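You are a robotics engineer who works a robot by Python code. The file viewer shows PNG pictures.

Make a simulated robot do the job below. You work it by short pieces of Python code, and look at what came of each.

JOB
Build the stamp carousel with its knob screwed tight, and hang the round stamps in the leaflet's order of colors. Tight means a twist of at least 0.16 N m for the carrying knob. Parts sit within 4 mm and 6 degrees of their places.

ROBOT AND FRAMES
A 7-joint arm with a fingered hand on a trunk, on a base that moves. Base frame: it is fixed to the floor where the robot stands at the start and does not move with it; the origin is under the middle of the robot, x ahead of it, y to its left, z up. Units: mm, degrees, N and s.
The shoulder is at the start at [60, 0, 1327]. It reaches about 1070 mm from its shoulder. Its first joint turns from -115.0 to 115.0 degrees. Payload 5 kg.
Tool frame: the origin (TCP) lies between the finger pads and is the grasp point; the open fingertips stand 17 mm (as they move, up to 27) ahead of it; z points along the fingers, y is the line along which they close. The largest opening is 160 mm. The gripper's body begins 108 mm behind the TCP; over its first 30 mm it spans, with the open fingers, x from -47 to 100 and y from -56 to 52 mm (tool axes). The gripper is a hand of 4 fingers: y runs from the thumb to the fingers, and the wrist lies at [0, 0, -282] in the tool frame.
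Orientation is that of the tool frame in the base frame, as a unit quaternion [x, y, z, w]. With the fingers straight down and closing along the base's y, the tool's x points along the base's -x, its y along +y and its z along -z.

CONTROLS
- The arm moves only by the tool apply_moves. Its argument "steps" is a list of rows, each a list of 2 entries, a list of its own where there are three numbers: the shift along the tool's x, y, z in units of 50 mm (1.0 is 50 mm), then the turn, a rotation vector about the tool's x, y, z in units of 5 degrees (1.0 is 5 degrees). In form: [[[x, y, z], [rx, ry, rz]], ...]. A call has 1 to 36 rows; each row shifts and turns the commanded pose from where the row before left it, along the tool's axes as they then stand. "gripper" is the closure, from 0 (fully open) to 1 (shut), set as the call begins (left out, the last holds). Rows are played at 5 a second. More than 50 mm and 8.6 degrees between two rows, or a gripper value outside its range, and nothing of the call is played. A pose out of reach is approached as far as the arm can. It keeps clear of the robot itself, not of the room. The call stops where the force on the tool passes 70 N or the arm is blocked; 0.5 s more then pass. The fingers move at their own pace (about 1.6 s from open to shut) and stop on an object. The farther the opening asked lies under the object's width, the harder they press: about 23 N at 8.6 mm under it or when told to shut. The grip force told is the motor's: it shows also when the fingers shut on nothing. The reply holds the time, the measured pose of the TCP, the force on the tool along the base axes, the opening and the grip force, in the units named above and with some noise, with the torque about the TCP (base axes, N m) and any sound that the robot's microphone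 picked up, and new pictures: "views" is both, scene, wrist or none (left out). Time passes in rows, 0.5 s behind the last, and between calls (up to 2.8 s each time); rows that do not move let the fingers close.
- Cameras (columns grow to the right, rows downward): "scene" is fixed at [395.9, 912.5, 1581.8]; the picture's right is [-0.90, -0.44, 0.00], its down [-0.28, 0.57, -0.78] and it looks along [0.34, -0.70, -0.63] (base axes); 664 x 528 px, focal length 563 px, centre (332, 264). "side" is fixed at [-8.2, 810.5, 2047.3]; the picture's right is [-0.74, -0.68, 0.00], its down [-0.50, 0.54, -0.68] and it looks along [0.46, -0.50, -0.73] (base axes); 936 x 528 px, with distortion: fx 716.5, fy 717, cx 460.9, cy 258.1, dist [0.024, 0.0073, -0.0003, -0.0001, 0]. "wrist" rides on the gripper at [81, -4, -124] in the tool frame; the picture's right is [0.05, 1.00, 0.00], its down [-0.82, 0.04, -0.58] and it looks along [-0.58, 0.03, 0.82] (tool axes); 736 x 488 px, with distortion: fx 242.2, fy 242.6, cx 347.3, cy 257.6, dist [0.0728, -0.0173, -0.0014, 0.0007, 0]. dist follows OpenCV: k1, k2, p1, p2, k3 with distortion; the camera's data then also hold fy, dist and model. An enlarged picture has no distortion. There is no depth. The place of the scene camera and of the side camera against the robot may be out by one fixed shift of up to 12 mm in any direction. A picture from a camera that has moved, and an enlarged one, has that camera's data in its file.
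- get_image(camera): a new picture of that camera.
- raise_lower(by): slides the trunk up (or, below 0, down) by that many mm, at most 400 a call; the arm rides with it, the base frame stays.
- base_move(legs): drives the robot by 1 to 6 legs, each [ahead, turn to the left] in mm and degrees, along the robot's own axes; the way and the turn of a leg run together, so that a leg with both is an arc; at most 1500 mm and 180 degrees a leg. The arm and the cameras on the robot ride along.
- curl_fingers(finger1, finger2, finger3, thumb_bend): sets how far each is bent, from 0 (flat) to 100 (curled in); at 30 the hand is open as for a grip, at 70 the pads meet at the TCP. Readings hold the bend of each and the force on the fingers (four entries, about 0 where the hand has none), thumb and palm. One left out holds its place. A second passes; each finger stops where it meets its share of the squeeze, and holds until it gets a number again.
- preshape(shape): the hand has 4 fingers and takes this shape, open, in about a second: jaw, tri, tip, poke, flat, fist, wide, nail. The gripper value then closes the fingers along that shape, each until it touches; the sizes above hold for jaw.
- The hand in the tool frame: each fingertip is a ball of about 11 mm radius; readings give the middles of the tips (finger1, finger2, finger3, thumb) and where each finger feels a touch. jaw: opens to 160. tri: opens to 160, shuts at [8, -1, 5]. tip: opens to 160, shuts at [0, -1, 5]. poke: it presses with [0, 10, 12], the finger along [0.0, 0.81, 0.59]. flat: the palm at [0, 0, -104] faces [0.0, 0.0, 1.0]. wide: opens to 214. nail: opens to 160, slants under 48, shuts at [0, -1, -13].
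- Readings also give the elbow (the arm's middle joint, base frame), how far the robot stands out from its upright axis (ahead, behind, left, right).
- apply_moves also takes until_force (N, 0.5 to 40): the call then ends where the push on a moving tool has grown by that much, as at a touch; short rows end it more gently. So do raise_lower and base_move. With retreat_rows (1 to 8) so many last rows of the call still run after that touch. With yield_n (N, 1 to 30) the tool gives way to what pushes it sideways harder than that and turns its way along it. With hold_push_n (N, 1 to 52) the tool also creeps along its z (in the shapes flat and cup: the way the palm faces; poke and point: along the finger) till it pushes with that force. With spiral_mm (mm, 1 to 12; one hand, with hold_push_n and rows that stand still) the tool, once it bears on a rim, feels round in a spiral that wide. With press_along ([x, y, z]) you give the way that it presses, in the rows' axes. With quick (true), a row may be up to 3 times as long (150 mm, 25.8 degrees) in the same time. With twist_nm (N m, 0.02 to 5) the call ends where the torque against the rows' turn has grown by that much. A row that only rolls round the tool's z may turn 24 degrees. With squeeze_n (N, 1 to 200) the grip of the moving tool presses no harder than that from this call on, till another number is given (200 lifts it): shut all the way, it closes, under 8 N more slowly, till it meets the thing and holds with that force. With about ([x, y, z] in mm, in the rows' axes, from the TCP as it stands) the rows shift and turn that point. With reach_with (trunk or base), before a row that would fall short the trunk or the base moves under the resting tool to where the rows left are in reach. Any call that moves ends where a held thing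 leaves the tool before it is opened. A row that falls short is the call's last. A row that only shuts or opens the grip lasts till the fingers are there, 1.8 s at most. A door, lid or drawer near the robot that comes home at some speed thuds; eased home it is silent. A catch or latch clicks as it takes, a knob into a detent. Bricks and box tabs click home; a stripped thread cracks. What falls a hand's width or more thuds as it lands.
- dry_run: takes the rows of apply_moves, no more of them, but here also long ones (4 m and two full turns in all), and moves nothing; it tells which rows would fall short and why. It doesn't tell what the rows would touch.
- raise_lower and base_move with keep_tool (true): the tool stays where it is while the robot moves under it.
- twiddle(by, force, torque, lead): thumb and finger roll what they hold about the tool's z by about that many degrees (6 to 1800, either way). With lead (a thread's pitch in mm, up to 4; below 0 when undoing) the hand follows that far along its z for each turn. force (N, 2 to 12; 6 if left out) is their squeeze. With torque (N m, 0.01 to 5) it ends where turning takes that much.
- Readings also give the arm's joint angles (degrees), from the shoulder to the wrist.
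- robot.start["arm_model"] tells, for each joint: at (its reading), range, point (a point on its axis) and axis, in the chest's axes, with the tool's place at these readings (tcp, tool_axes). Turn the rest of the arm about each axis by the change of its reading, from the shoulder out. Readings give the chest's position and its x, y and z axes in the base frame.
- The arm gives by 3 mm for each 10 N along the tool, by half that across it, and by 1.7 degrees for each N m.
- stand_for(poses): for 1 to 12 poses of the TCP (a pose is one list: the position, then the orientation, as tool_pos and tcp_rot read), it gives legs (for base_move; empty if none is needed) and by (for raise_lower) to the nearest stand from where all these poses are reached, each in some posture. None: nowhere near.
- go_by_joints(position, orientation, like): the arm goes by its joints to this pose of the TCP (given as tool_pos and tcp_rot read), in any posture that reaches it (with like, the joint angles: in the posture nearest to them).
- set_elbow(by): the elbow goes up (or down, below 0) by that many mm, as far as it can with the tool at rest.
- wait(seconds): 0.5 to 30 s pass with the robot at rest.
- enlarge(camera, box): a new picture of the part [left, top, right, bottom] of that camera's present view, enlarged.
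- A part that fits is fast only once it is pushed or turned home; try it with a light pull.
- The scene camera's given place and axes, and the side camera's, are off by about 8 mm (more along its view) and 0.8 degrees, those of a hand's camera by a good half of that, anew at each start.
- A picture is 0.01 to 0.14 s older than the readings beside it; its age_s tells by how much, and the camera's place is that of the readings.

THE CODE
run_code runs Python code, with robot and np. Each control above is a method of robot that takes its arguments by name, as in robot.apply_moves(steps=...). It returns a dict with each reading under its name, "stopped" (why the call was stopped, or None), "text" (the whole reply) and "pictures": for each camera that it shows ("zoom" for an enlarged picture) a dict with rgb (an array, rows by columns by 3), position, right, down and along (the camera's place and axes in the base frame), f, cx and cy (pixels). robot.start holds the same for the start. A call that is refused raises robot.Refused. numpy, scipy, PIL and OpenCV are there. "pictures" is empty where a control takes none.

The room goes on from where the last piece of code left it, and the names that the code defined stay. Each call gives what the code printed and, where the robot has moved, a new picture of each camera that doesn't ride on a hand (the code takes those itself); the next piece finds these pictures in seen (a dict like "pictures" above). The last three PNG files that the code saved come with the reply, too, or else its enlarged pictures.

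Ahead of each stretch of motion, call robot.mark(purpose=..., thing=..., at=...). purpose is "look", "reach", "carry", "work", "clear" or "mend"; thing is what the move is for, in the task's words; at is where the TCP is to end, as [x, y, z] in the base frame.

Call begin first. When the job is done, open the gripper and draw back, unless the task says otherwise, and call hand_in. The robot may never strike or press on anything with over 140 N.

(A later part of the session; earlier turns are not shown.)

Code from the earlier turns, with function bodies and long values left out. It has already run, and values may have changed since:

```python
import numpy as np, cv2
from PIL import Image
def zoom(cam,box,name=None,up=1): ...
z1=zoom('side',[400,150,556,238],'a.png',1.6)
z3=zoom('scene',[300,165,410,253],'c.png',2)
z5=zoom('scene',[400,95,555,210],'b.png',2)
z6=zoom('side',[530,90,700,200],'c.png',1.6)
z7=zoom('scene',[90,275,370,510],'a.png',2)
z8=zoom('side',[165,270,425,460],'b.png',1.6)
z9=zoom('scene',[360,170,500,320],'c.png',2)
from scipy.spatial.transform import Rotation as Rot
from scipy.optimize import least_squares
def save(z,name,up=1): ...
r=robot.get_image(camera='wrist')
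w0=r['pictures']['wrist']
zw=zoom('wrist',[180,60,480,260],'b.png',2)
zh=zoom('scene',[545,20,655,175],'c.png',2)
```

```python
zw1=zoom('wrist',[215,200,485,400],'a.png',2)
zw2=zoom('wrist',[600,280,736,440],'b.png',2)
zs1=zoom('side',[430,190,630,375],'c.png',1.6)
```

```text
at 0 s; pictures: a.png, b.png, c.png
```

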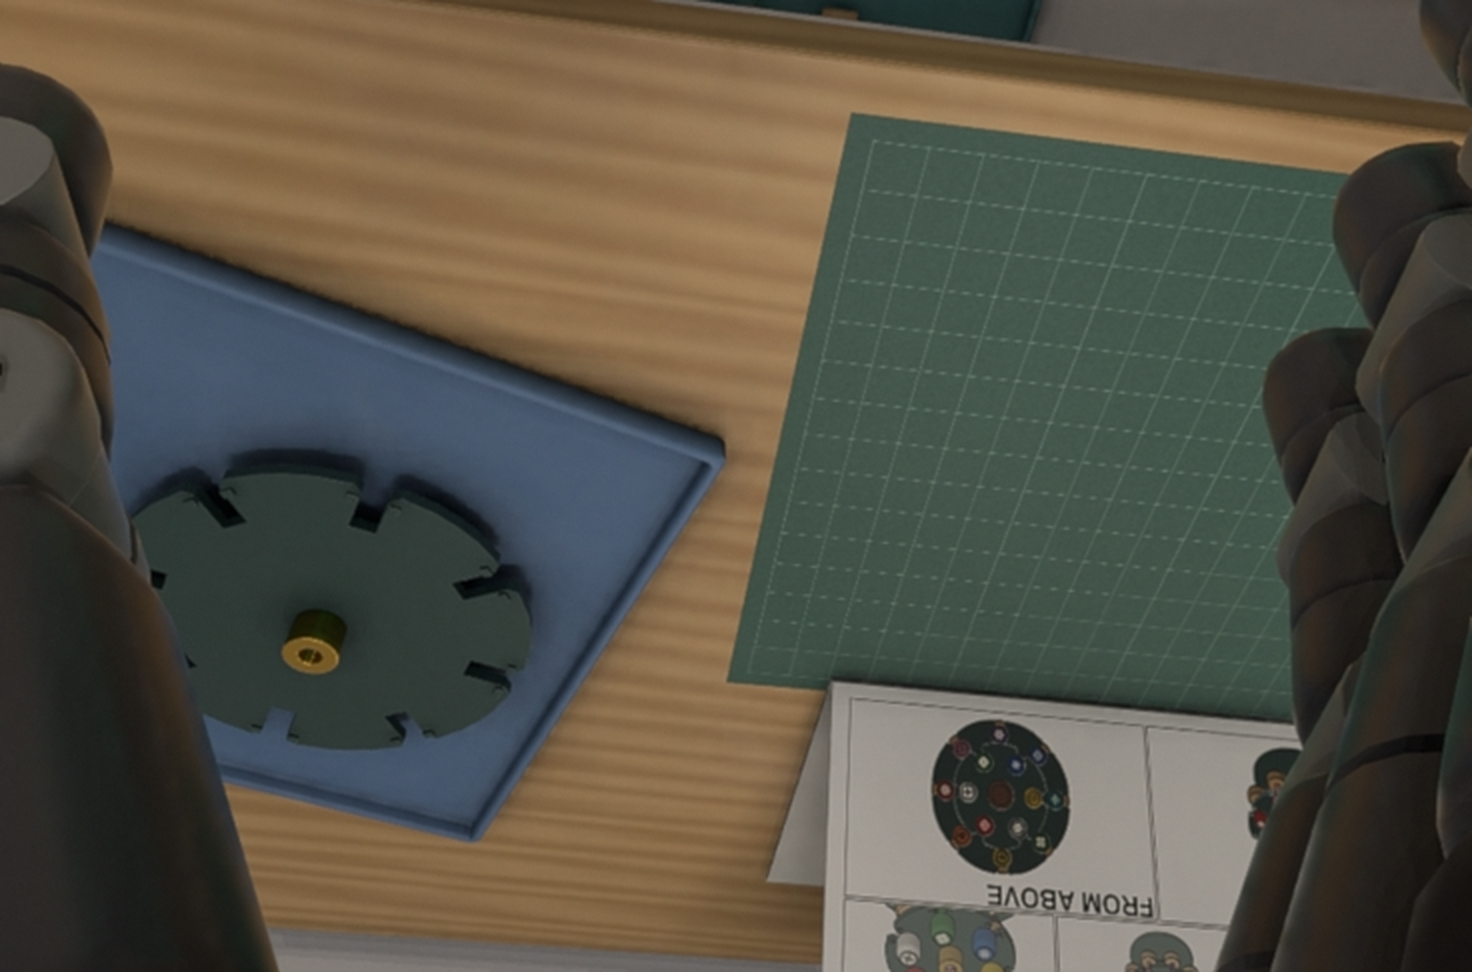

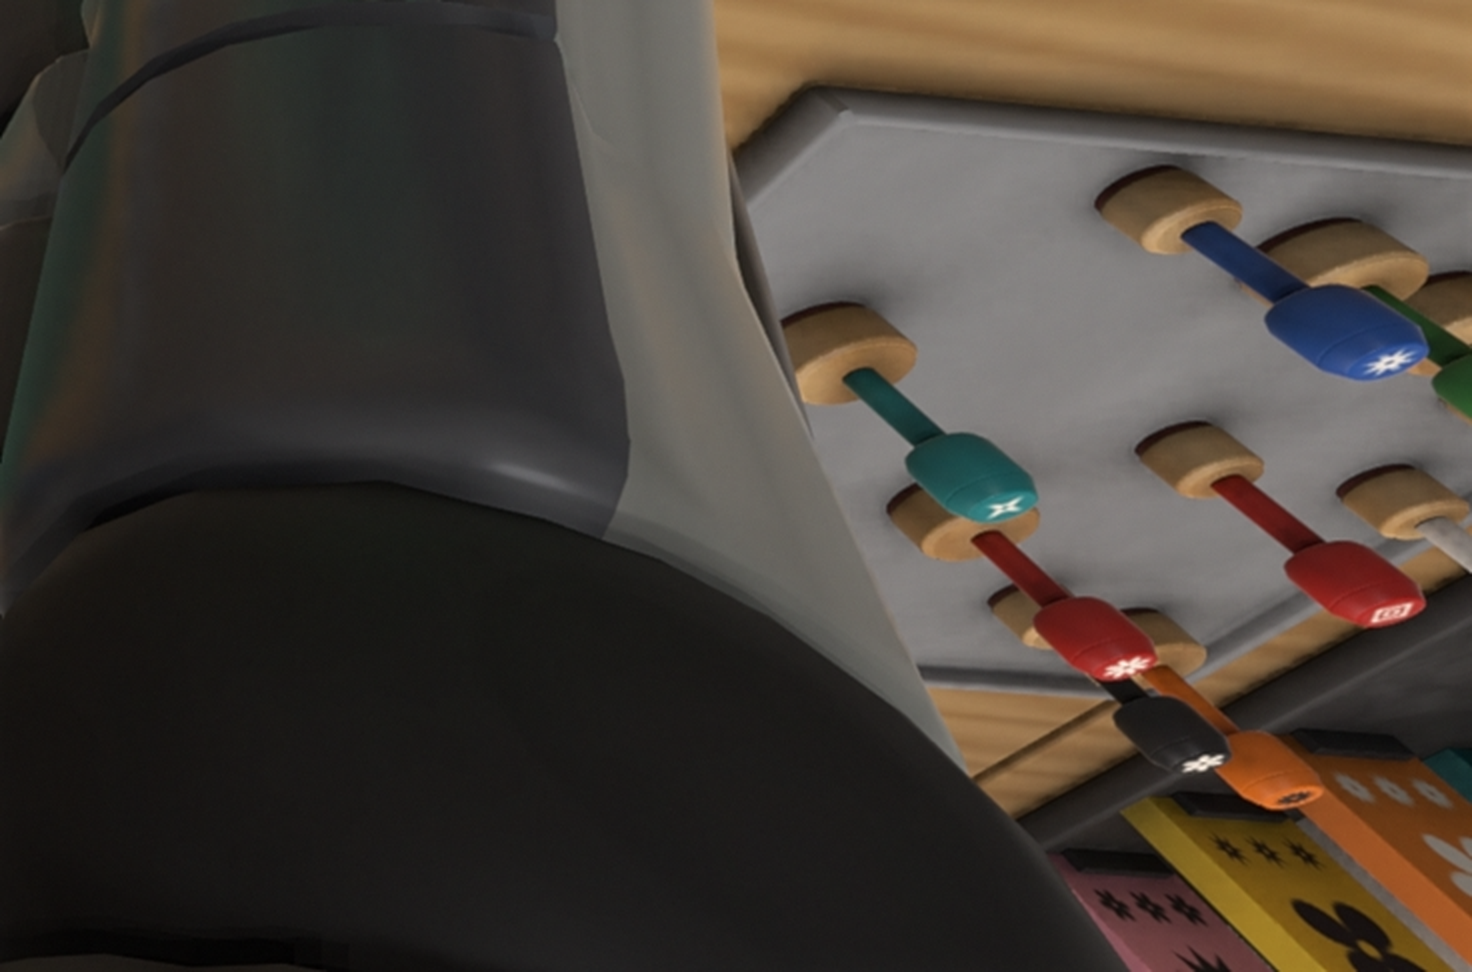

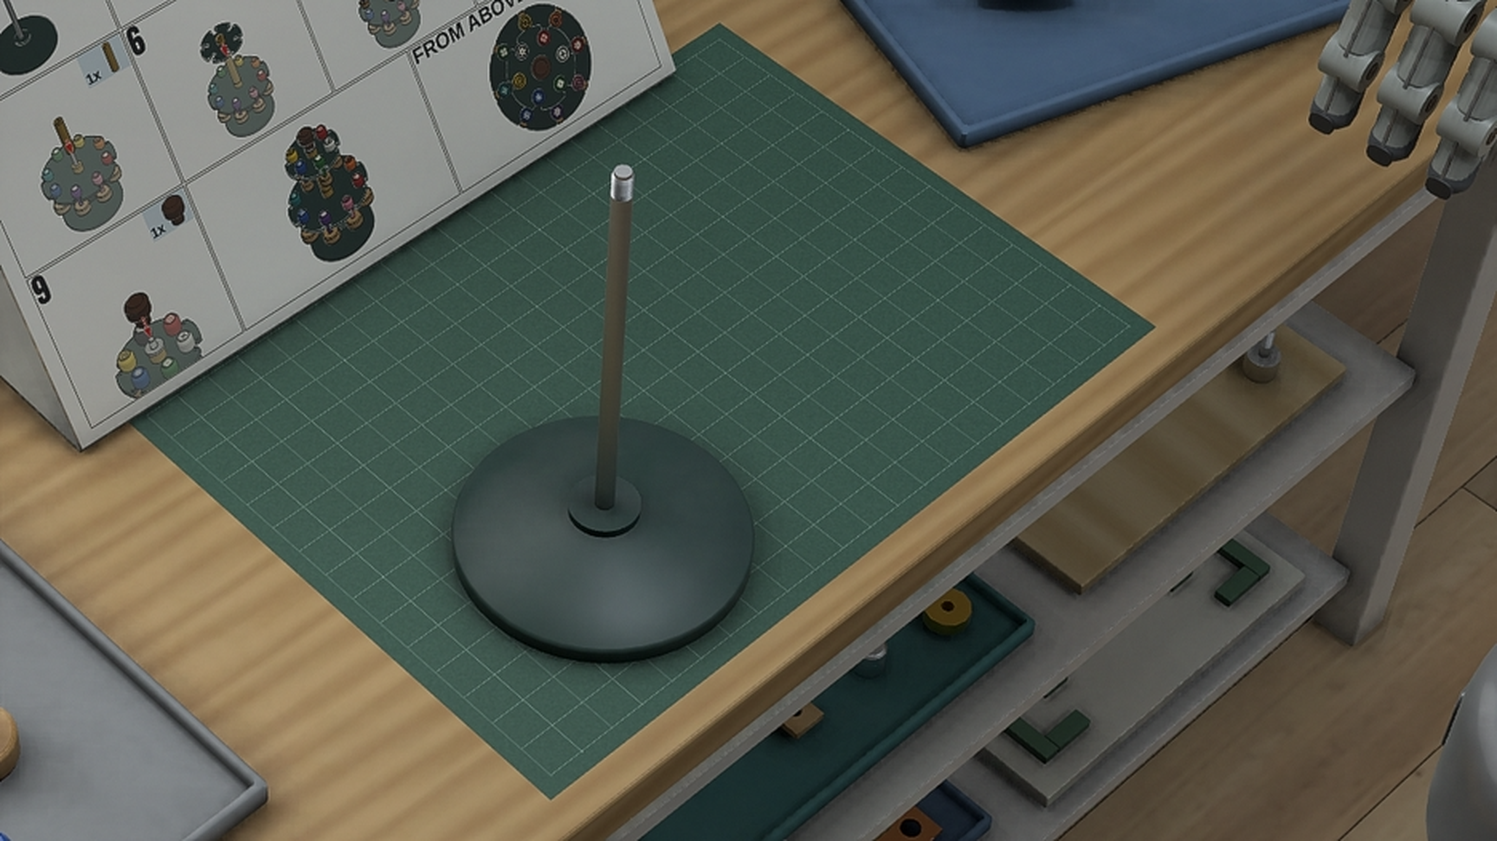

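```python
def Rm(z): return np.array([z['right'],z['down'],z['along']],float).T  # cam->base
def ortho(M):
    U,_,Vt=np.linalg.svd(M); return U@Vt
OBS=[]  # (name, cam, pos, R, xn, yn, sigma_rad)
def addobs(name,cam,z,u,v,up=1,sig=1.5,extra=None):
    uu=(u+0.5)/up; vv=(v+0.5)/up   # continuous coords (pixel corner origin)
    OBS.append(dict(name=name,cam=cam,pos=np.array(z['position'],float),R=ortho(Rm(z)),x=(uu-z['cx'])/z['f'],y=(vv-z['cy'])/z['f'],sig=sig/up/z['f']))
S7=dict(yellowS=(828,73),pink=(715,117),yellowL=(636,199),greenS=(516,287),teal=(996,279),redL=(617,408),blueS=(1106,453),black=(317,513),redS=(606,572),greenL=(931,588),orange=(142,612),blueL=(769,708),white=(363,778),purple=(554,830))
S8=dict(yellowS=(968,70),pink=(861,92),yellowL=(771,154),greenS=(651,214),teal=(1022,296),redL=(688,339),blueS=(1041,469),black=(442,373),redS=(630,475),greenL=(861,549),orange=(297,423),blueL=(706,614),white=(407,593),purple=(522,666))
STAMPS=list(S7)
for k,p in S7.items(): addobs(k,'scene',z7,*p,2)
for k,p in S8.items(): addobs(k,'side',z8,*p,1.6)
for k,p in dict(brassT=(404,149),blackT=(521,246),washer=(655,341),bighub=(364,547),smallhub=(889,437),rod=(337,803)).items(): addobs(k,'scene',z5,*p,2)
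for k,p in dict(brassT=(741,115),blackT=(819,237),washer=(996,317),bighub=(543,534),smallhub=(1119,493)).items(): addobs(k,'side',z6,*p,1.6)
addobs('rod','side',z1,981,743,1.6); addobs('matFR','side',z1,1184,431,1.6); addobs('leafR','side',z1,1092,530,1.6)
for k,p in dict(rod=(729,104),matFR=(421,165),matNR=(1251,421),leafR=(396,225),matgNR=(1217,428)).items(): addobs(k,'scene',z9,*p,2)
for k,p in dict(matFR=(719,24),matNR=(1155,327),matNL=(551,799),rod=(623,172),leafR=(676,71),matgNR=(1130,326),leafL=(82,448)).items(): addobs(k,'side',zs1,*p,1.6)
addobs('leafL','scene',z7,970,88,2)
for k,p in dict(matNR=(852,113),matFR=(728,681),bighub=(310,655),leafR=(832,682),matgNR=(873,140)).items(): addobs(k,'wrist',zw1,*p,2)
for k,p in dict(blueS=(1389,363),teal=(1004,508),redL=(1126,667),redS=(1391,613),black=(1202,763),orange=(1294,798)).items(): addobs(k,'wrist',zw2,*p,2,sig=2.5)
for k,p in dict(f3=(687,942),f2=(792,965),f1=(900,989)).items(): addobs(k,'scene',zh,*p,2,sig=3)
for k,p in dict(f3=(1322,122),f2=(1380,154),f1=(1441,187)).items(): addobs(k,'side',zs1,*p,1.6,sig=3)
def tri(obs):
    A=np.zeros((3,3));b=np.zeros(3)
    for p,d in obs:
        d=d/np.linalg.norm(d);M=np.eye(3)-np.outer(d,d);A+=M;b+=M@p
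    return np.linalg.solve(A,b)
CAMS=['scene','side','wrist']
CAL={c:np.zeros(6) for c in CAMS}
def corr(cam,pos,R,cal=None):
    c=(cal or CAL)[cam]
    return pos+R@c[:3], R@Rot.from_rotvec(np.radians(c[3:])).as_matrix()
PRI={'f1':([386.1-30,-341.5+91,1027.6-17],[1.5,3,3]),'f2':([386.1,-341.5+91,1027.6-17],[1.5,3,3]),'f3':([386.1+30,-341.5+91,1027.6-17],[1.5,3,3])}
LEVEL=[STAMPS,['matFR','matNR','matgNR']]
def BA(verbose=True):
    global CAL,PT
    names=sorted({o['name'] for o in OBS if sum(1 for q in OBS if q['name']==o['name'] and np.linalg.norm(q['pos']-o['pos'])>20)>0})
    P0=[tri([(lambda pr:(pr[0],pr[1]@[o['x'],o['y'],1]))(corr(o['cam'],o['pos'],o['R'])) for o in OBS if o['name']==n]) for n in names]
    idx={n:i for i,n in enumerate(names)}
    ob=[o for o in OBS if o['name'] in idx]
    def res(x,det=False):
        cal={c:x[6*i:6*i+6] for i,c in enumerate(CAMS)}
        dR={c:Rot.from_rotvec(np.radians(cal[c][3:])).as_matrix() for c in CAMS}
        P=x[18:].reshape(-1,3); r=[]
        for o in ob:
            p=o['pos']+o['R']@cal[o['cam']][:3]; R=o['R']@dR[o['cam']]
            q=R.T@(P[idx[o['name']]]-p)
            sg=np.hypot(o['sig'],0.0015 if o['cam']=='wrist' else 0.0001)
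            r+=[(q[0]/q[2]-o['x'])/sg,(q[1]/q[2]-o['y'])/sg]
        if det: return np.array(r).reshape(-1,2)
        for c in CAMS:
            s=(10,0.6) if c!='wrist' else (3,0.4)
            r+=list(cal[c][:3]/s[0])+list(cal[c][3:]/s[1])
        for n,(m,s) in PRI.items():
            if n in idx: r+=list((P[idx[n]]-m)/np.array(s))
        for L in LEVEL:
            zz=np.array([P[idx[n]][2] for n in L if n in idx]); r+=list((zz-zz.mean())/0.3)
        return np.array(r)
    x0=np.r_[np.concatenate([CAL[c] for c in CAMS]),np.ravel(P0)]
    s=least_squares(res,x0,loss='soft_l1',f_scale=2)
    CAL={c:s.x[6*i:6*i+6] for i,c in enumerate(CAMS)}
    PT={n:s.x[18:].reshape(-1,3)[i] for n,i in idx.items()}
    cov=np.linalg.inv(s.jac.T@s.jac); sd=np.sqrt(np.diag(cov))
    if verbose:
        print('cost',s.cost,len(ob))
        for i,c in enumerate(CAMS): print(c,CAL[c],sd[6*i:6*i+6])
        for n,i in idx.items(): print(n,PT[n],sd[18+3*i:21+3*i])
        for o,e in zip(ob,res(s.x,True)):
            if np.abs(e).max()>2: print('out',o['name'],o['cam'],e)
BA()
```

```text
cost 5.959735729149166 71
scene [ 4.95  0.11  7.29  0.04 -0.16 -0.15] [5.31 4.3  6.44 0.17 0.21 0.22]
side [ 2.59 -1.65 -4.55 -0.34 -0.19  0.02] [6.17 4.97 7.69 0.18 0.22 0.23]
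wrist [-4.06 -1.32 -0.03  0.05 -0.28  0.29] [2.85 1.93 2.09 0.2  0.2  0.23]
bighub [ 749.41 -510.22  815.7 ] [2.72 3.78 2.93]
black [906.96 518.63 851.46] [4.9  4.85 2.84]
blackT [ 748.64 -667.46  856.66] [3.09 5.02 3.31]
blueL [718.5  515.14 851.47] [4.05 4.48 2.83]
blueS [666.9  368.65 851.49] [3.38 3.83 2.8 ]
brassT [ 799.16 -687.47  874.26] [3.36 5.25 3.33]
f1 [ 355.58 -249.52 1010.3 ] [1.01 2.36 1.97]
f2 [ 386.34 -248.95 1010.94] [1.01 2.41 1.97]
f3 [ 416.72 -248.84 1011.29] [1.03 2.43 1.97]
greenL [694.36 449.2  851.48] [3.73 4.18 2.83]
greenS [910.48 397.75 851.49] [4.57 4.45 2.83]
leafL [851.51 145.07 775.01] [3.88 4.04 3.84]
leafR [ 804.74 -271.77  779.89] [2.77 3.23 2.8 ]
matFR [ 814.76 -323.43  774.5 ] [2.88 3.44 2.68]
matNR [ 495.36 -295.54  774.52] [1.43 2.66 2.66]
matgNR [ 505.24 -286.79  774.48] [1.46 2.65 2.66]
orange [932.46 578.81 851.48] [5.24 5.13 2.86]
pink [895.23 281.32 851.5 ] [4.16 4.09 2.83]
purple [755.59 583.74 851.48] [4.44 4.82 2.83]
redL [839.31 430.89 851.5 ] [4.28 4.38 2.82]
redS [799.38 494.   851.49] [4.32 4.53 2.84]
rod [ 616.93   10.36 1034.51] [2.01 2.82 2.07]
smallhub [ 612.94 -664.17  816.45] [2.58 4.77 3.4 ]
teal [744.52 310.48 851.49] [3.47 3.76 2.79]
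washer [ 713.18 -749.17  793.36] [3.24 5.66 3.8 ]
white [822.04 596.1  851.48] [4.78 4.99 2.84]
yellowL [896.91 336.26 851.48] [4.32 4.23 2.83]
yellowS [867.23 236.41 851.49] [3.89 3.91 2.83]
at 0 s; pictures: none, as the robot has not moved
```

```python
def zoom(cam,box,name=None,up=1):
    r=robot.enlarge(camera=cam,box=[int(round(b)) for b in box])
    z=dict(r['pictures']['zoom']); z['cam']=cam; z['up']=up
    if name: save(z,name,up)
    return z
for z,c,u in [(z1,'side',1.6),(z5,'scene',2),(z6,'side',1.6),(z7,'scene',2),(z8,'side',1.6),(z9,'scene',2),(zs1,'side',1.6),(zw1,'wrist',2),(zw2,'wrist',2),(zh,'scene',2),(z3,'scene',2)]:
    z['cam']=c; z['up']=u
def campose(z): return corr(z['cam'],np.array(z['position'],float),ortho(Rm(z)))
def ray(z,u,v,up=None):
    up=up or z['up']; p,R=campose(z)
    d=R@[((u+.5)/up-z['cx'])/z['f'],((v+.5)/up-z['cy'])/z['f'],1]
    return p,d/np.linalg.norm(d)
def onz(z,u,v,h,up=None):
    p,d=ray(z,u,v,up); return p+d*(h-p[2])/d[2]
def proj(z,P,up=None):
    up=up or z['up']; p,R=campose(z); q=(np.atleast_2d(P)-p)@R
    uv=np.c_[(q[:,0]/q[:,2]*z['f']+z['cx'])*up-.5,(q[:,1]/q[:,2]*z['f']+z['cy'])*up-.5]
    return uv[0] if np.ndim(P)==1 else uv
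def onaxis(z,u,v,xy,up=None):
    # height on vertical axis through xy nearest to the ray, and lateral miss
    p,d=ray(z,u,v,up); t=((np.array(xy[:2])-p[:2])@d[:2])/(d[:2]@d[:2]); q=p+t*d
    n=np.array([-d[1],d[0]]);n/=np.linalg.norm(n)
    return q[2], (q[:2]-xy[:2])@n
BASE={c:dict(robot.start['pictures'][c],cam=c,up=1) for c in ['scene','side']}
SIZE={'scene':(664,528),'side':(936,528),'wrist':(736,488)}
def zoomat(cam,P,mag=6,name=None,up=2,base=None):
    b=base or BASE[cam]; u,v=proj(b,np.array(P,float),1)
    W,H=SIZE[cam]; w,h=W/mag,H/mag
    l=np.clip(u-w/2,0,W-w); t=np.clip(v-h/2,0,H-h)
    return zoom(cam,[l,t,l+w,t+h],name,up)
za=zoomat('side',[740,-690,815],8,'a.png',1.6)
zb=zoomat('scene',[740,-690,815],8,'b.png',2)
zc=zoomat('side',PT['bighub']-[0,0,15],10,'c.png',1.6)
```

```text
at 0 s; pictures: a.png, b.png, c.png
```

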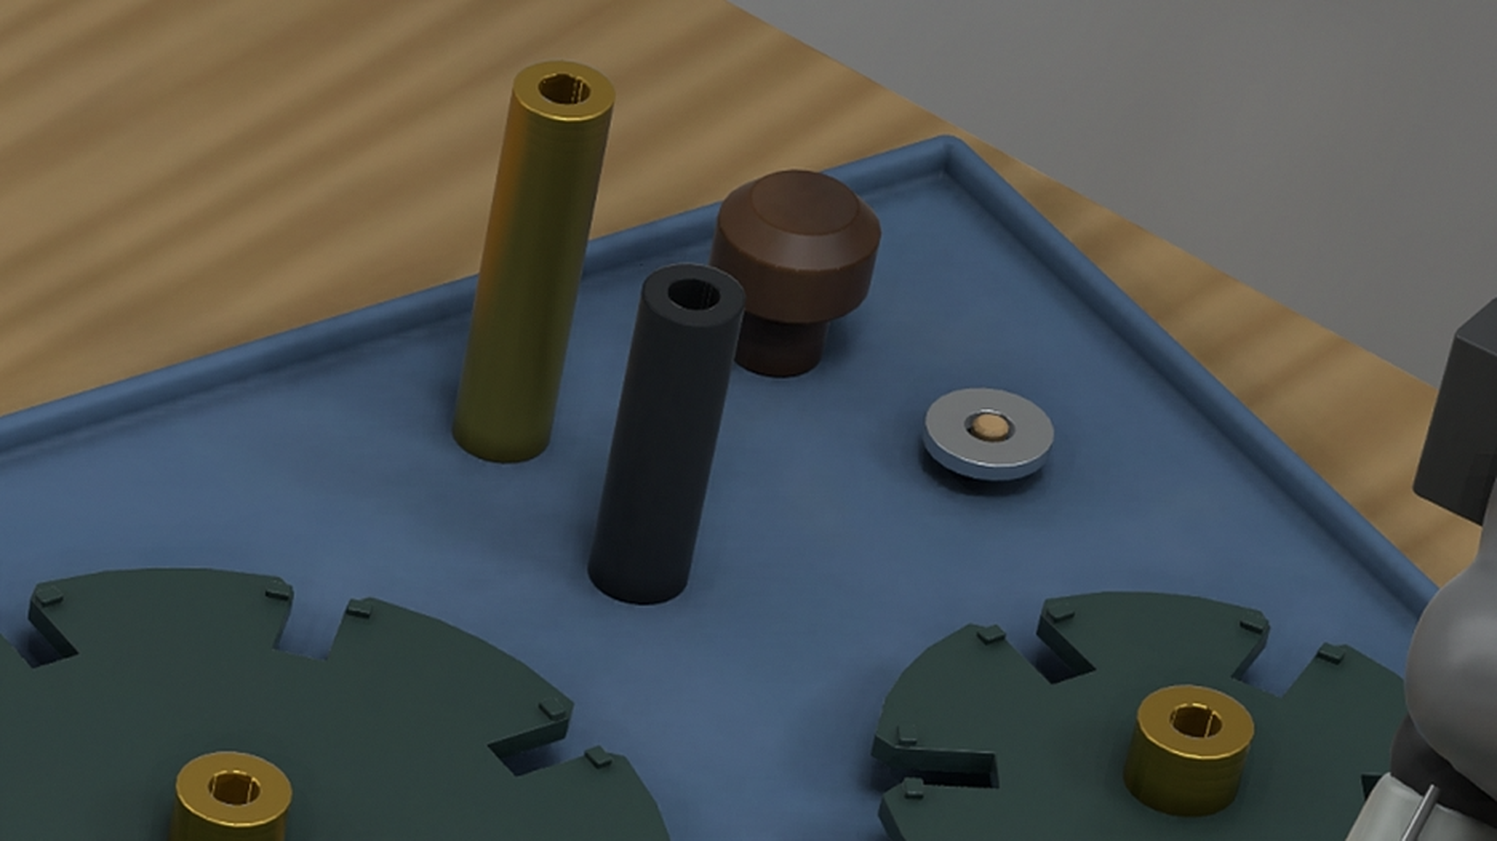

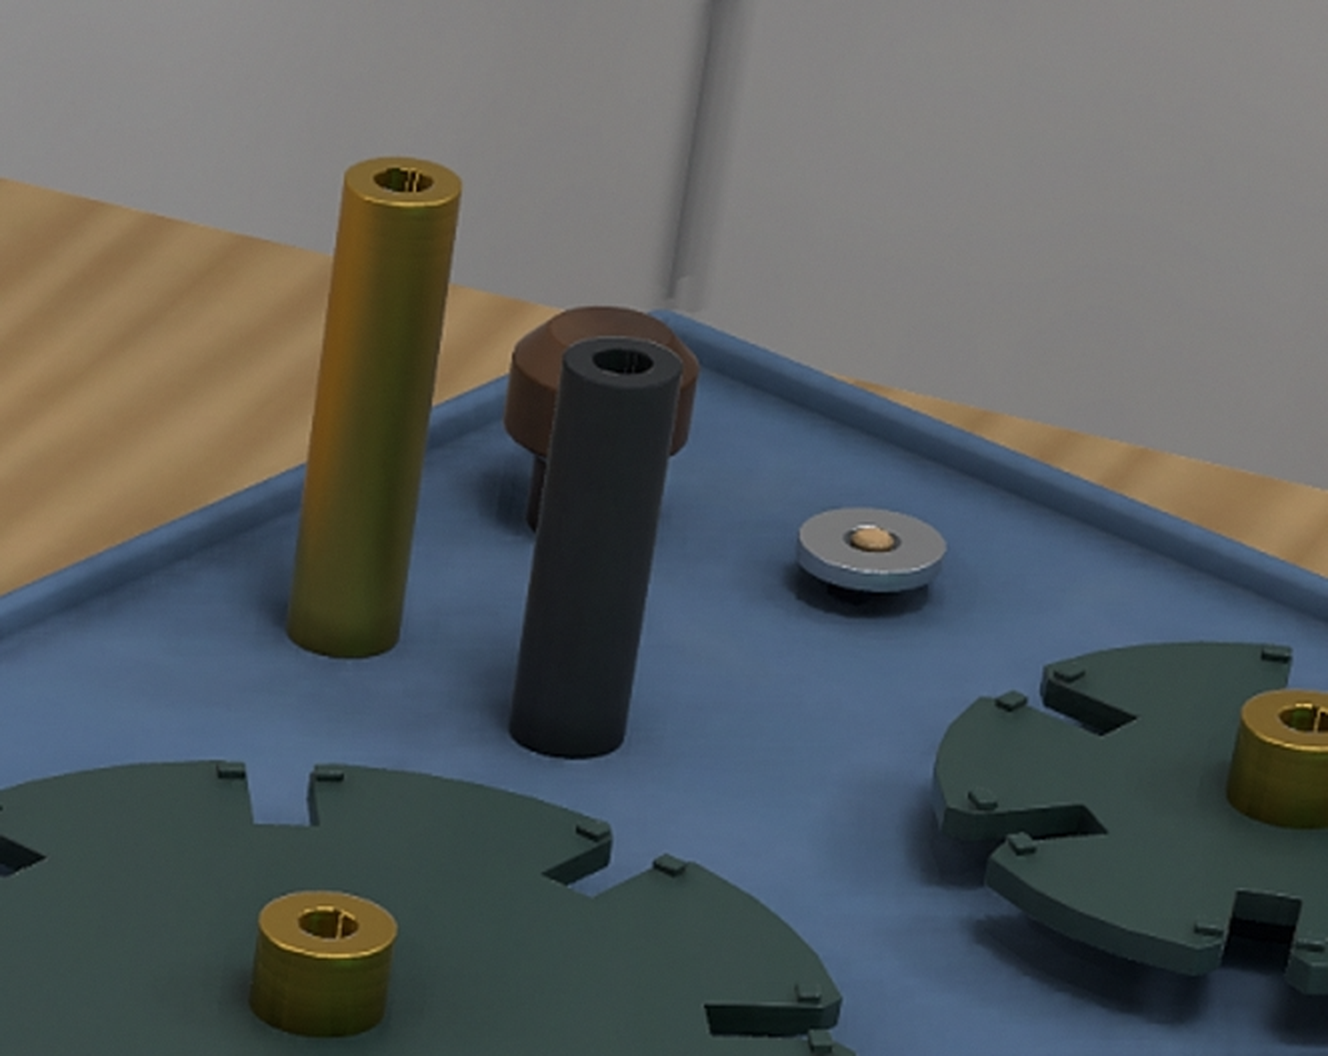

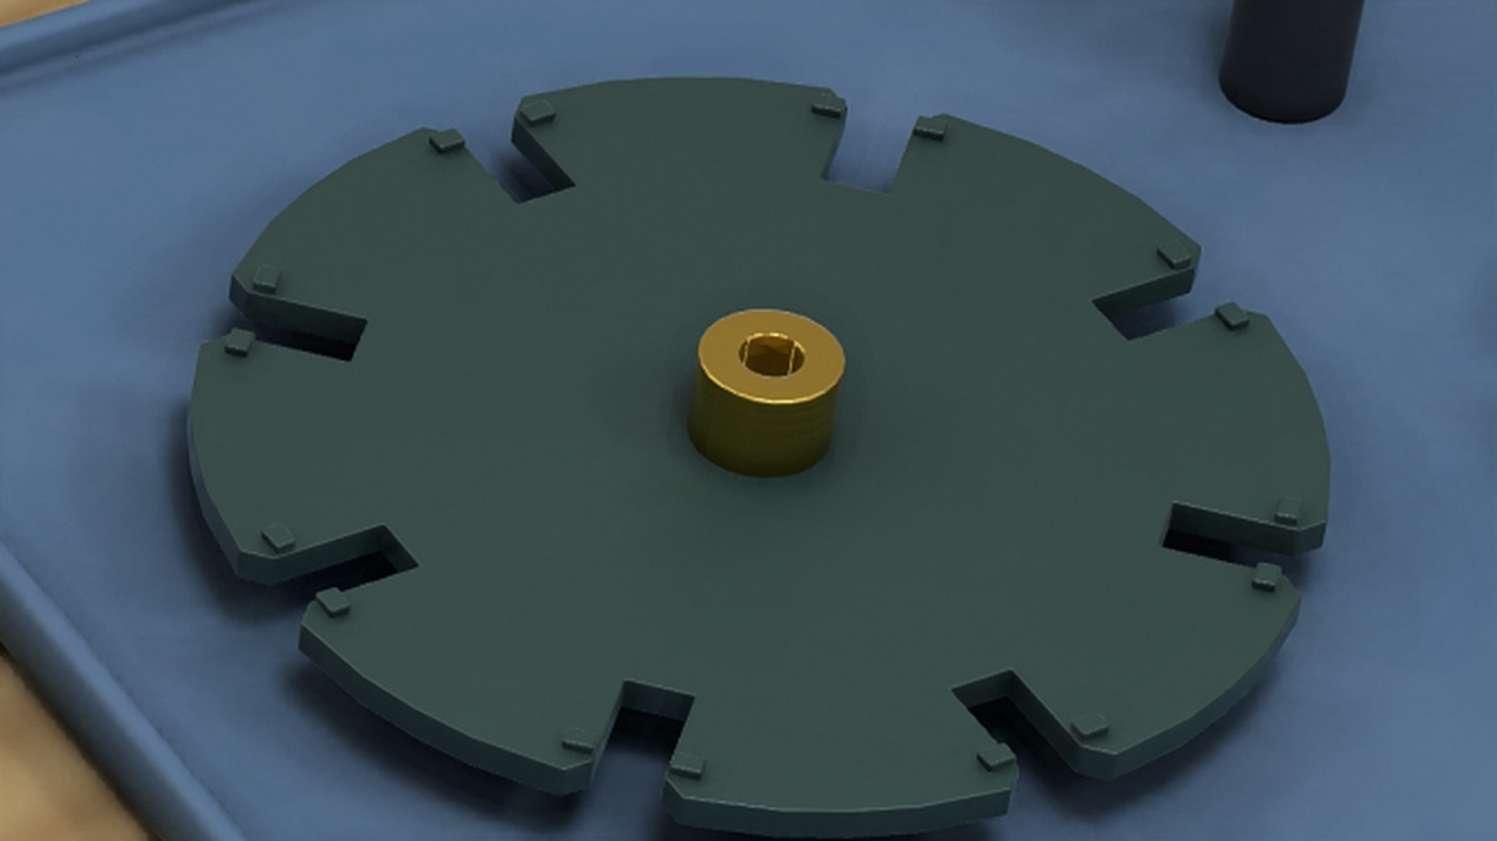

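```python
def dist(z,a,b,h): return np.linalg.norm(onz(z,*a,h)-onz(z,*b,h))
print('brass OD',dist(za,(513,88),(615,93),874.3),'ID',dist(za,(538,88),(590,91),874.3))
print('black OD',dist(za,(642,292),(745,297),856.7),'ID',dist(za,(668,293),(720,296),856.7))
print('washer OD',dist(za,(925,424),(1054,432),793.4),'ID',dist(za,(966,425),(1014,428),793.4))
print('hub OD',dist(zc,(699,352),(845,360),815.7),'ID',dist(zc,(739,354),(805,358),815.7))
print('brass bottom',onaxis(za,502,433,PT['brassT']),onaxis(zb,344,633,PT['brassT']))
print('black bottom',onaxis(za,639,573,PT['blackT']),onaxis(zb,567,733,PT['blackT']))
print('hub base',onaxis(zc,760,430,PT['bighub']),onaxis(zb,318,1004,PT['bighub']))
print('washer bottom edge', onaxis(za,987,441,PT['washer']),onaxis(zb,870,559,PT['washer']))
kn=tri([ray(za,803,202),ray(zb,607,328)]); print('knob',kn)
print('knob bottom',onaxis(za,779,349,kn), 'D',dist(za,(718,222),(881,232),kn[2]-6),'stem',dist(za,(735,345),(823,352),778))
print('knob cyl top',onaxis(za,799,227,kn),'cyl bottom',onaxis(za,791,275,kn))
hz=onaxis(zc,760,430,PT['bighub'])[0]
c=PT['bighub']
slots=[((519,203),(576,184)),((822,179),(888,193)),((1092,301),(1131,339)),((1174,502),(1163,545)),((1011,670),(952,689)),((694,695),(626,680)),((418,566),(385,525)),((351,360),(367,319))]
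for a,b in slots:
    A,B=onz(zc,*a,hz),onz(zc,*b,hz); m=(A+B)/2-c
    print('slot w',np.linalg.norm(A-B).round(1),'r',np.hypot(*m[:2]).round(1),'ang',np.degrees(np.arctan2(m[1],m[0])).round(1))
for p in [(690,77),(1330,460),(850,809),(190,420),(240,551),(270,560),(304,621),(315,598)]:
    m=onz(zc,*p,hz)-c; print('rim',p,np.hypot(*m[:2]).round(1),np.degrees(np.arctan2(m[1],m[0])).round(1))
for p in [(277,535),(333,599),(577,739),(688,763),(1089,724),(994,753)]:
    m=onz(zc,*p,hz+1.5)-c; print('nub',p,np.hypot(*m[:2]).round(1),np.degrees(np.arctan2(m[1],m[0])).round(1))
q=onz(zc,1007,788,hz); print('thick',onaxis(zc,1006,813,q))
q=onz(zc,1075,730,hz); 
zd=zoomat('scene',[680,410,815],6,'a.png',2)
ze=zoomat('scene',[617,10,1010],12,'b.png',2)
zf=zoomat('side',[617,10,800],8,'c.png',1.6)
```

```text
brass OD 21.90604645874579 ID 11.161130943398746
black OD 21.880371783151638 ID 11.036111330099432
washer OD 28.290937864925457 ID 10.528108265181686
hub OD 24.001702711509576 ID 10.847544606990406
brass bottom (np.float64(781.7972601465501), np.float64(-0.5199900382240692)) (np.float64(782.0051930694189), np.float64(-0.43445382259096854))
black bottom (np.float64(780.9905708839162), np.float64(-0.4626084160069319)) (np.float64(781.2794771402921), np.float64(-0.4965747202134509))
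hub base (np.float64(799.7103258184609), np.float64(-0.13139885177064067)) (np.float64(799.9254554849999), np.float64(-0.1290104159440439))
washer bottom edge (np.float64(789.2638074278229), np.float64(-0.5016317782509371)) (np.float64(789.3224114744374), np.float64(-0.26081135548514334))
knob [ 771.64 -754.26  822.78]
knob bottom (np.float64(782.1449936138583), np.float64(-1.8890312066648542)) D 35.999588661393894 stem 19.73448040997745
knob cyl top (np.float64(815.5137389823058), np.float64(-0.6352251370979173)) cyl bottom (np.float64(802.4732754220609), np.float64(-1.0966699610867974))
slot w 11.4 r 68.3 ang -22.5
slot w 11.4 r 68.2 ang -67.8
slot w 11.2 r 68.7 ang -113.0
slot w 11.3 r 69.0 ang -157.7
slot w 11.2 r 69.0 ang 157.3
slot w 11.3 r 68.8 ang 112.4
slot w 11.2 r 68.9 ang 67.7
slot w 11.3 r 68.6 ang 22.6
rim (690, 77) 93.5 -46.8
rim (1330, 460) 94.2 -142.2
rim (850, 809) 94.1 134.8
rim (190, 420) 94.6 41.0
rim (240, 551) 94.2 61.5
rim (270, 560) 90.5 63.9
rim (304, 621) 93.5 73.5
rim (315, 598) 88.6 71.1
nub (277, 535) 87.7 61.4
nub (333, 599) 87.3 73.1
nub (577, 739) 87.9 106.3
nub (688, 763) 87.3 118.3
nub (1089, 724) 87.4 163.1
nub (994, 753) 86.9 151.4
thick (np.float64(794.443185726539), np.float64(-0.5901179335847001))
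at 0 s; pictures: a.png, b.png, c.png
```

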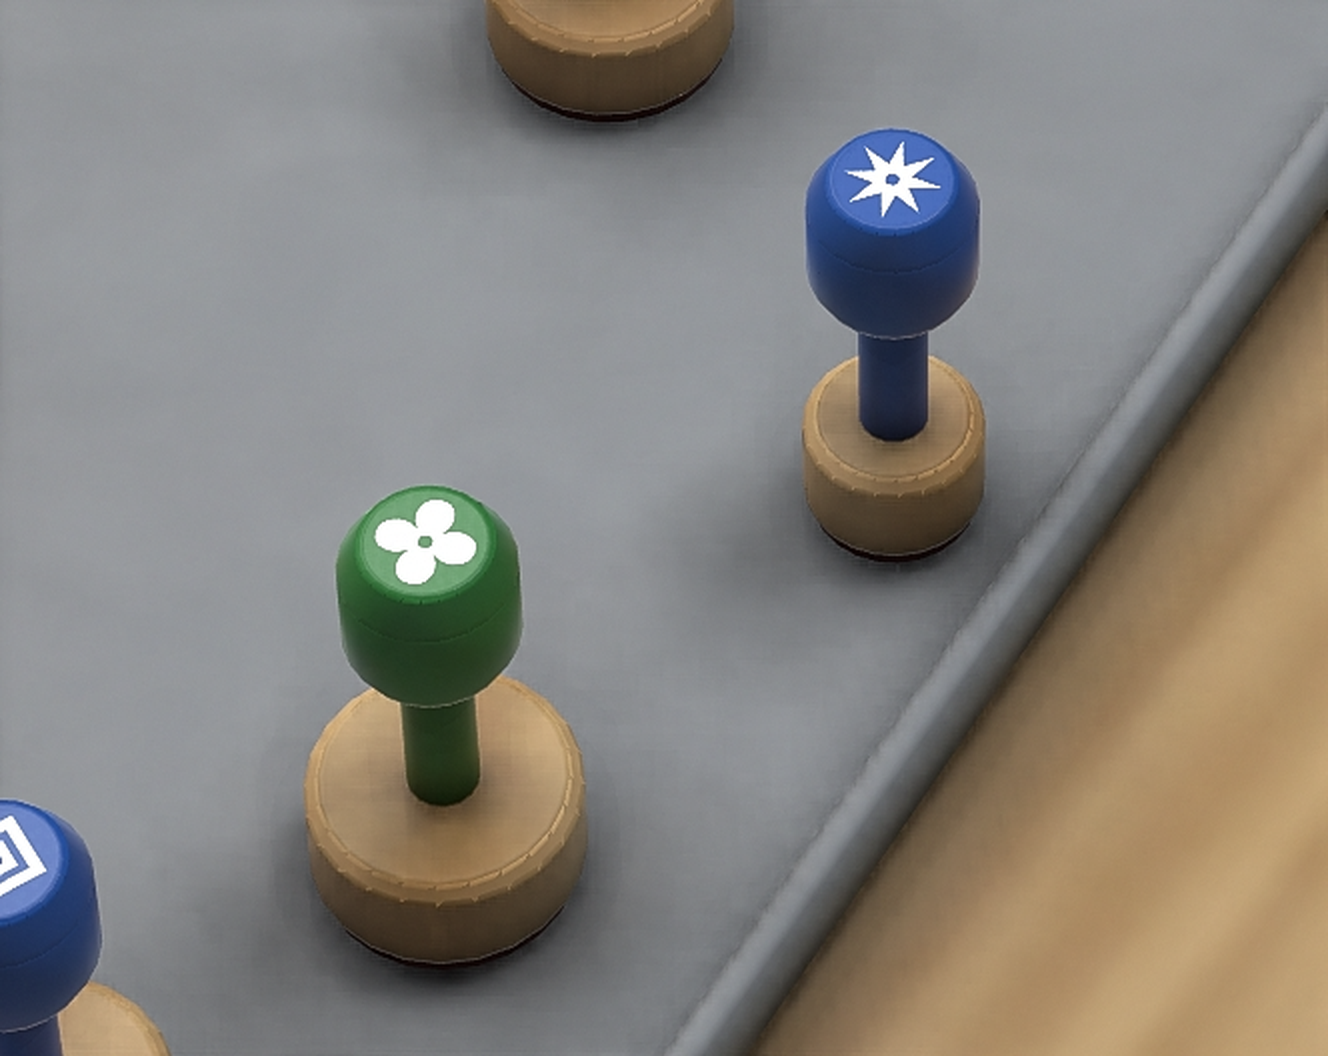

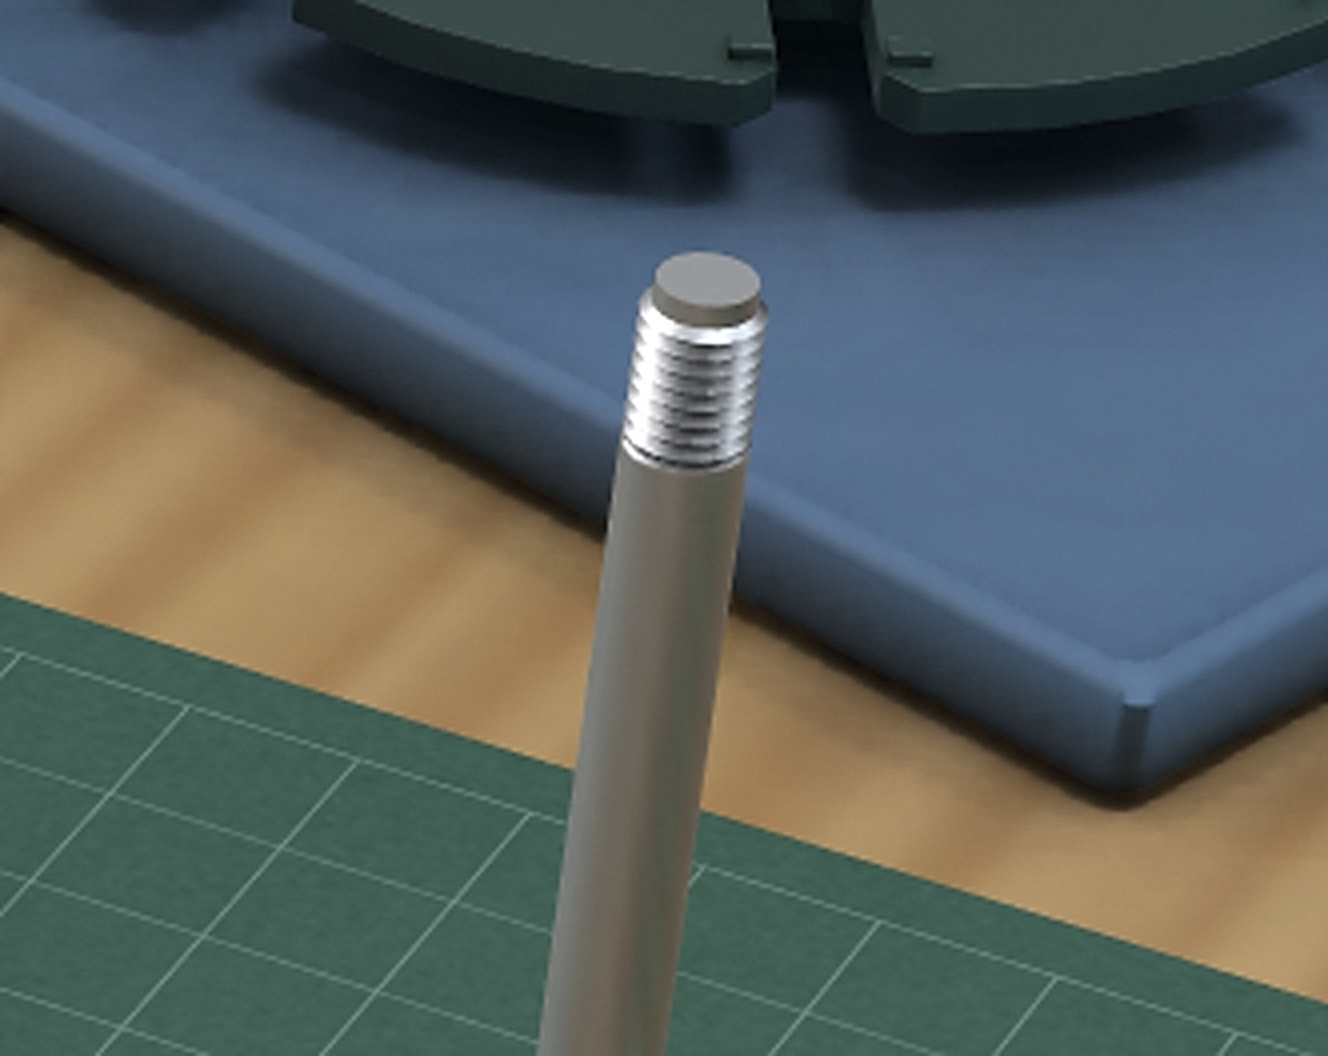

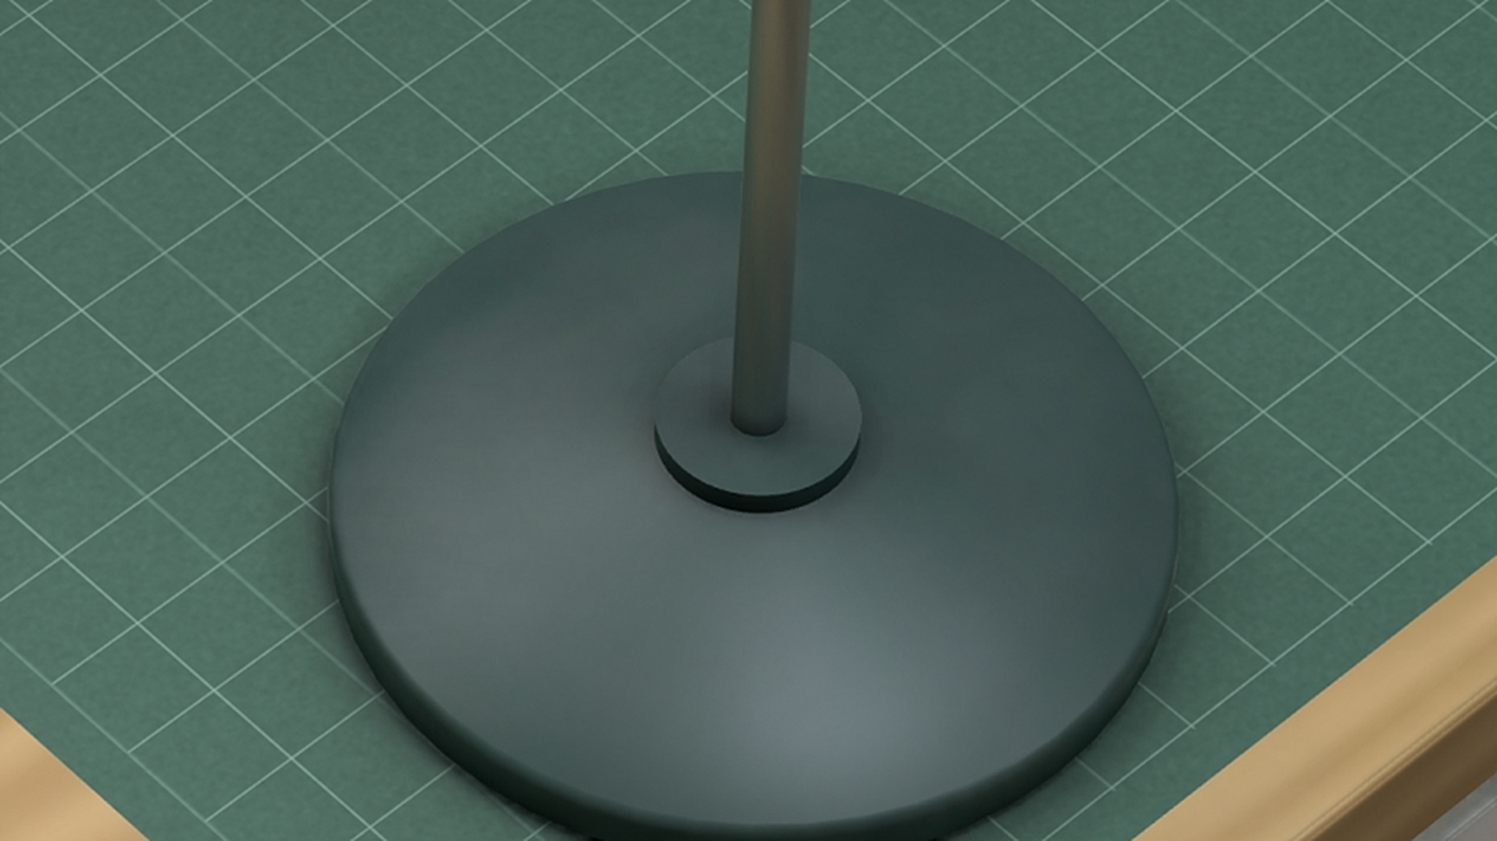

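```python
print('rod tip D',dist(ze,(655,275),(761,283),1034.5),'rod D',dist(ze,(619,450),(748,460),1018))
print('thread start',onaxis(ze,704,312,PT['rod']),'end',onaxis(ze,685,440,PT['rod']))
print('collar',onaxis(zf,758,415,PT['rod']),onaxis(z9,637,770,PT['rod']),'D',dist(zf,(655,413),(862,418),798),'base D',dist(zf,(329,495),(1178,510),783))
b=PT['blueS']
print('head D',dist(zd,(806,215),(979,215),845),'top D',dist(zd,(830,179),(955,179),851.5),'neck',dist(zd,(859,400),(928,400),803),'blockS',dist(zd,(803,425),(985,425),796),'blockL',dist(zd,(305,790),(585,785),796))
print('block top',onaxis(zd,894,412,b))
def edge_h(z,u,v,c,r):
    p,d=ray(z,u,v); dd=d[:2]/np.linalg.norm(d[:2]); q=np.array(c[:2])-dd*r
    return onaxis(z,u,v,q)[0]
print('head line',edge_h(zd,893,272,b,12),'head bottom',edge_h(zd,893,338,b,9.),edge_h(zd,893,338,b,10),edge_h(zd,893,338,b,8),'block bottom',edge_h(zd,893,553,b,13),edge_h(zd,893,561,b,12))
# profile from the wrist view
t=PT['teal']
for nm,p in dict(top=(1004,508),headbot=(928,447),neckbot=(858,378)).items(): print(nm,onaxis(zw2,*p,t))
zg=zoomat('side',PT['smallhub']-[0,0,15],10,'a.png',1.6)
zi=zoomat('scene',PT['smallhub']-[0,0,15],10,'b.png',2)
zj=zoom('wrist',[630,325,690,375],'c.png',1.5)
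```

```text
rod tip D 8.081441499647218 rod D 9.943160805235745
thread start (np.float64(1031.7272848654866), np.float64(-0.021721622117414633)) end (np.float64(1020.1953695393374), np.float64(0.06736081668125771))
collar (np.float64(803.9806116927193), np.float64(-0.08083963345553724)) (np.float64(803.743577729882), np.float64(-0.16225159571427192)) D 36.47225731036924 base D 150.14788101221615
head D 23.834475642393063 top D 17.158774083542525 neck 9.787111991738596 blockS 25.9564259940905 blockL 37.94403043737094
block top (np.float64(800.5049378547001), np.float64(-0.2528494582868611))
head line 846.3323493016836 head bottom 828.3941306920824 829.6565287610786 827.1317326230867 block bottom 785.4591842979588 782.2661624210713
top (np.float64(851.5392244705038), np.float64(-0.01889176506790712))
headbot (np.float64(827.9537570442276), np.float64(-1.7206438681257727))
neckbot (np.float64(800.9660037609478), np.float64(-0.43991760807399555))
at 0 s; pictures: a.png, b.png, c.png
```

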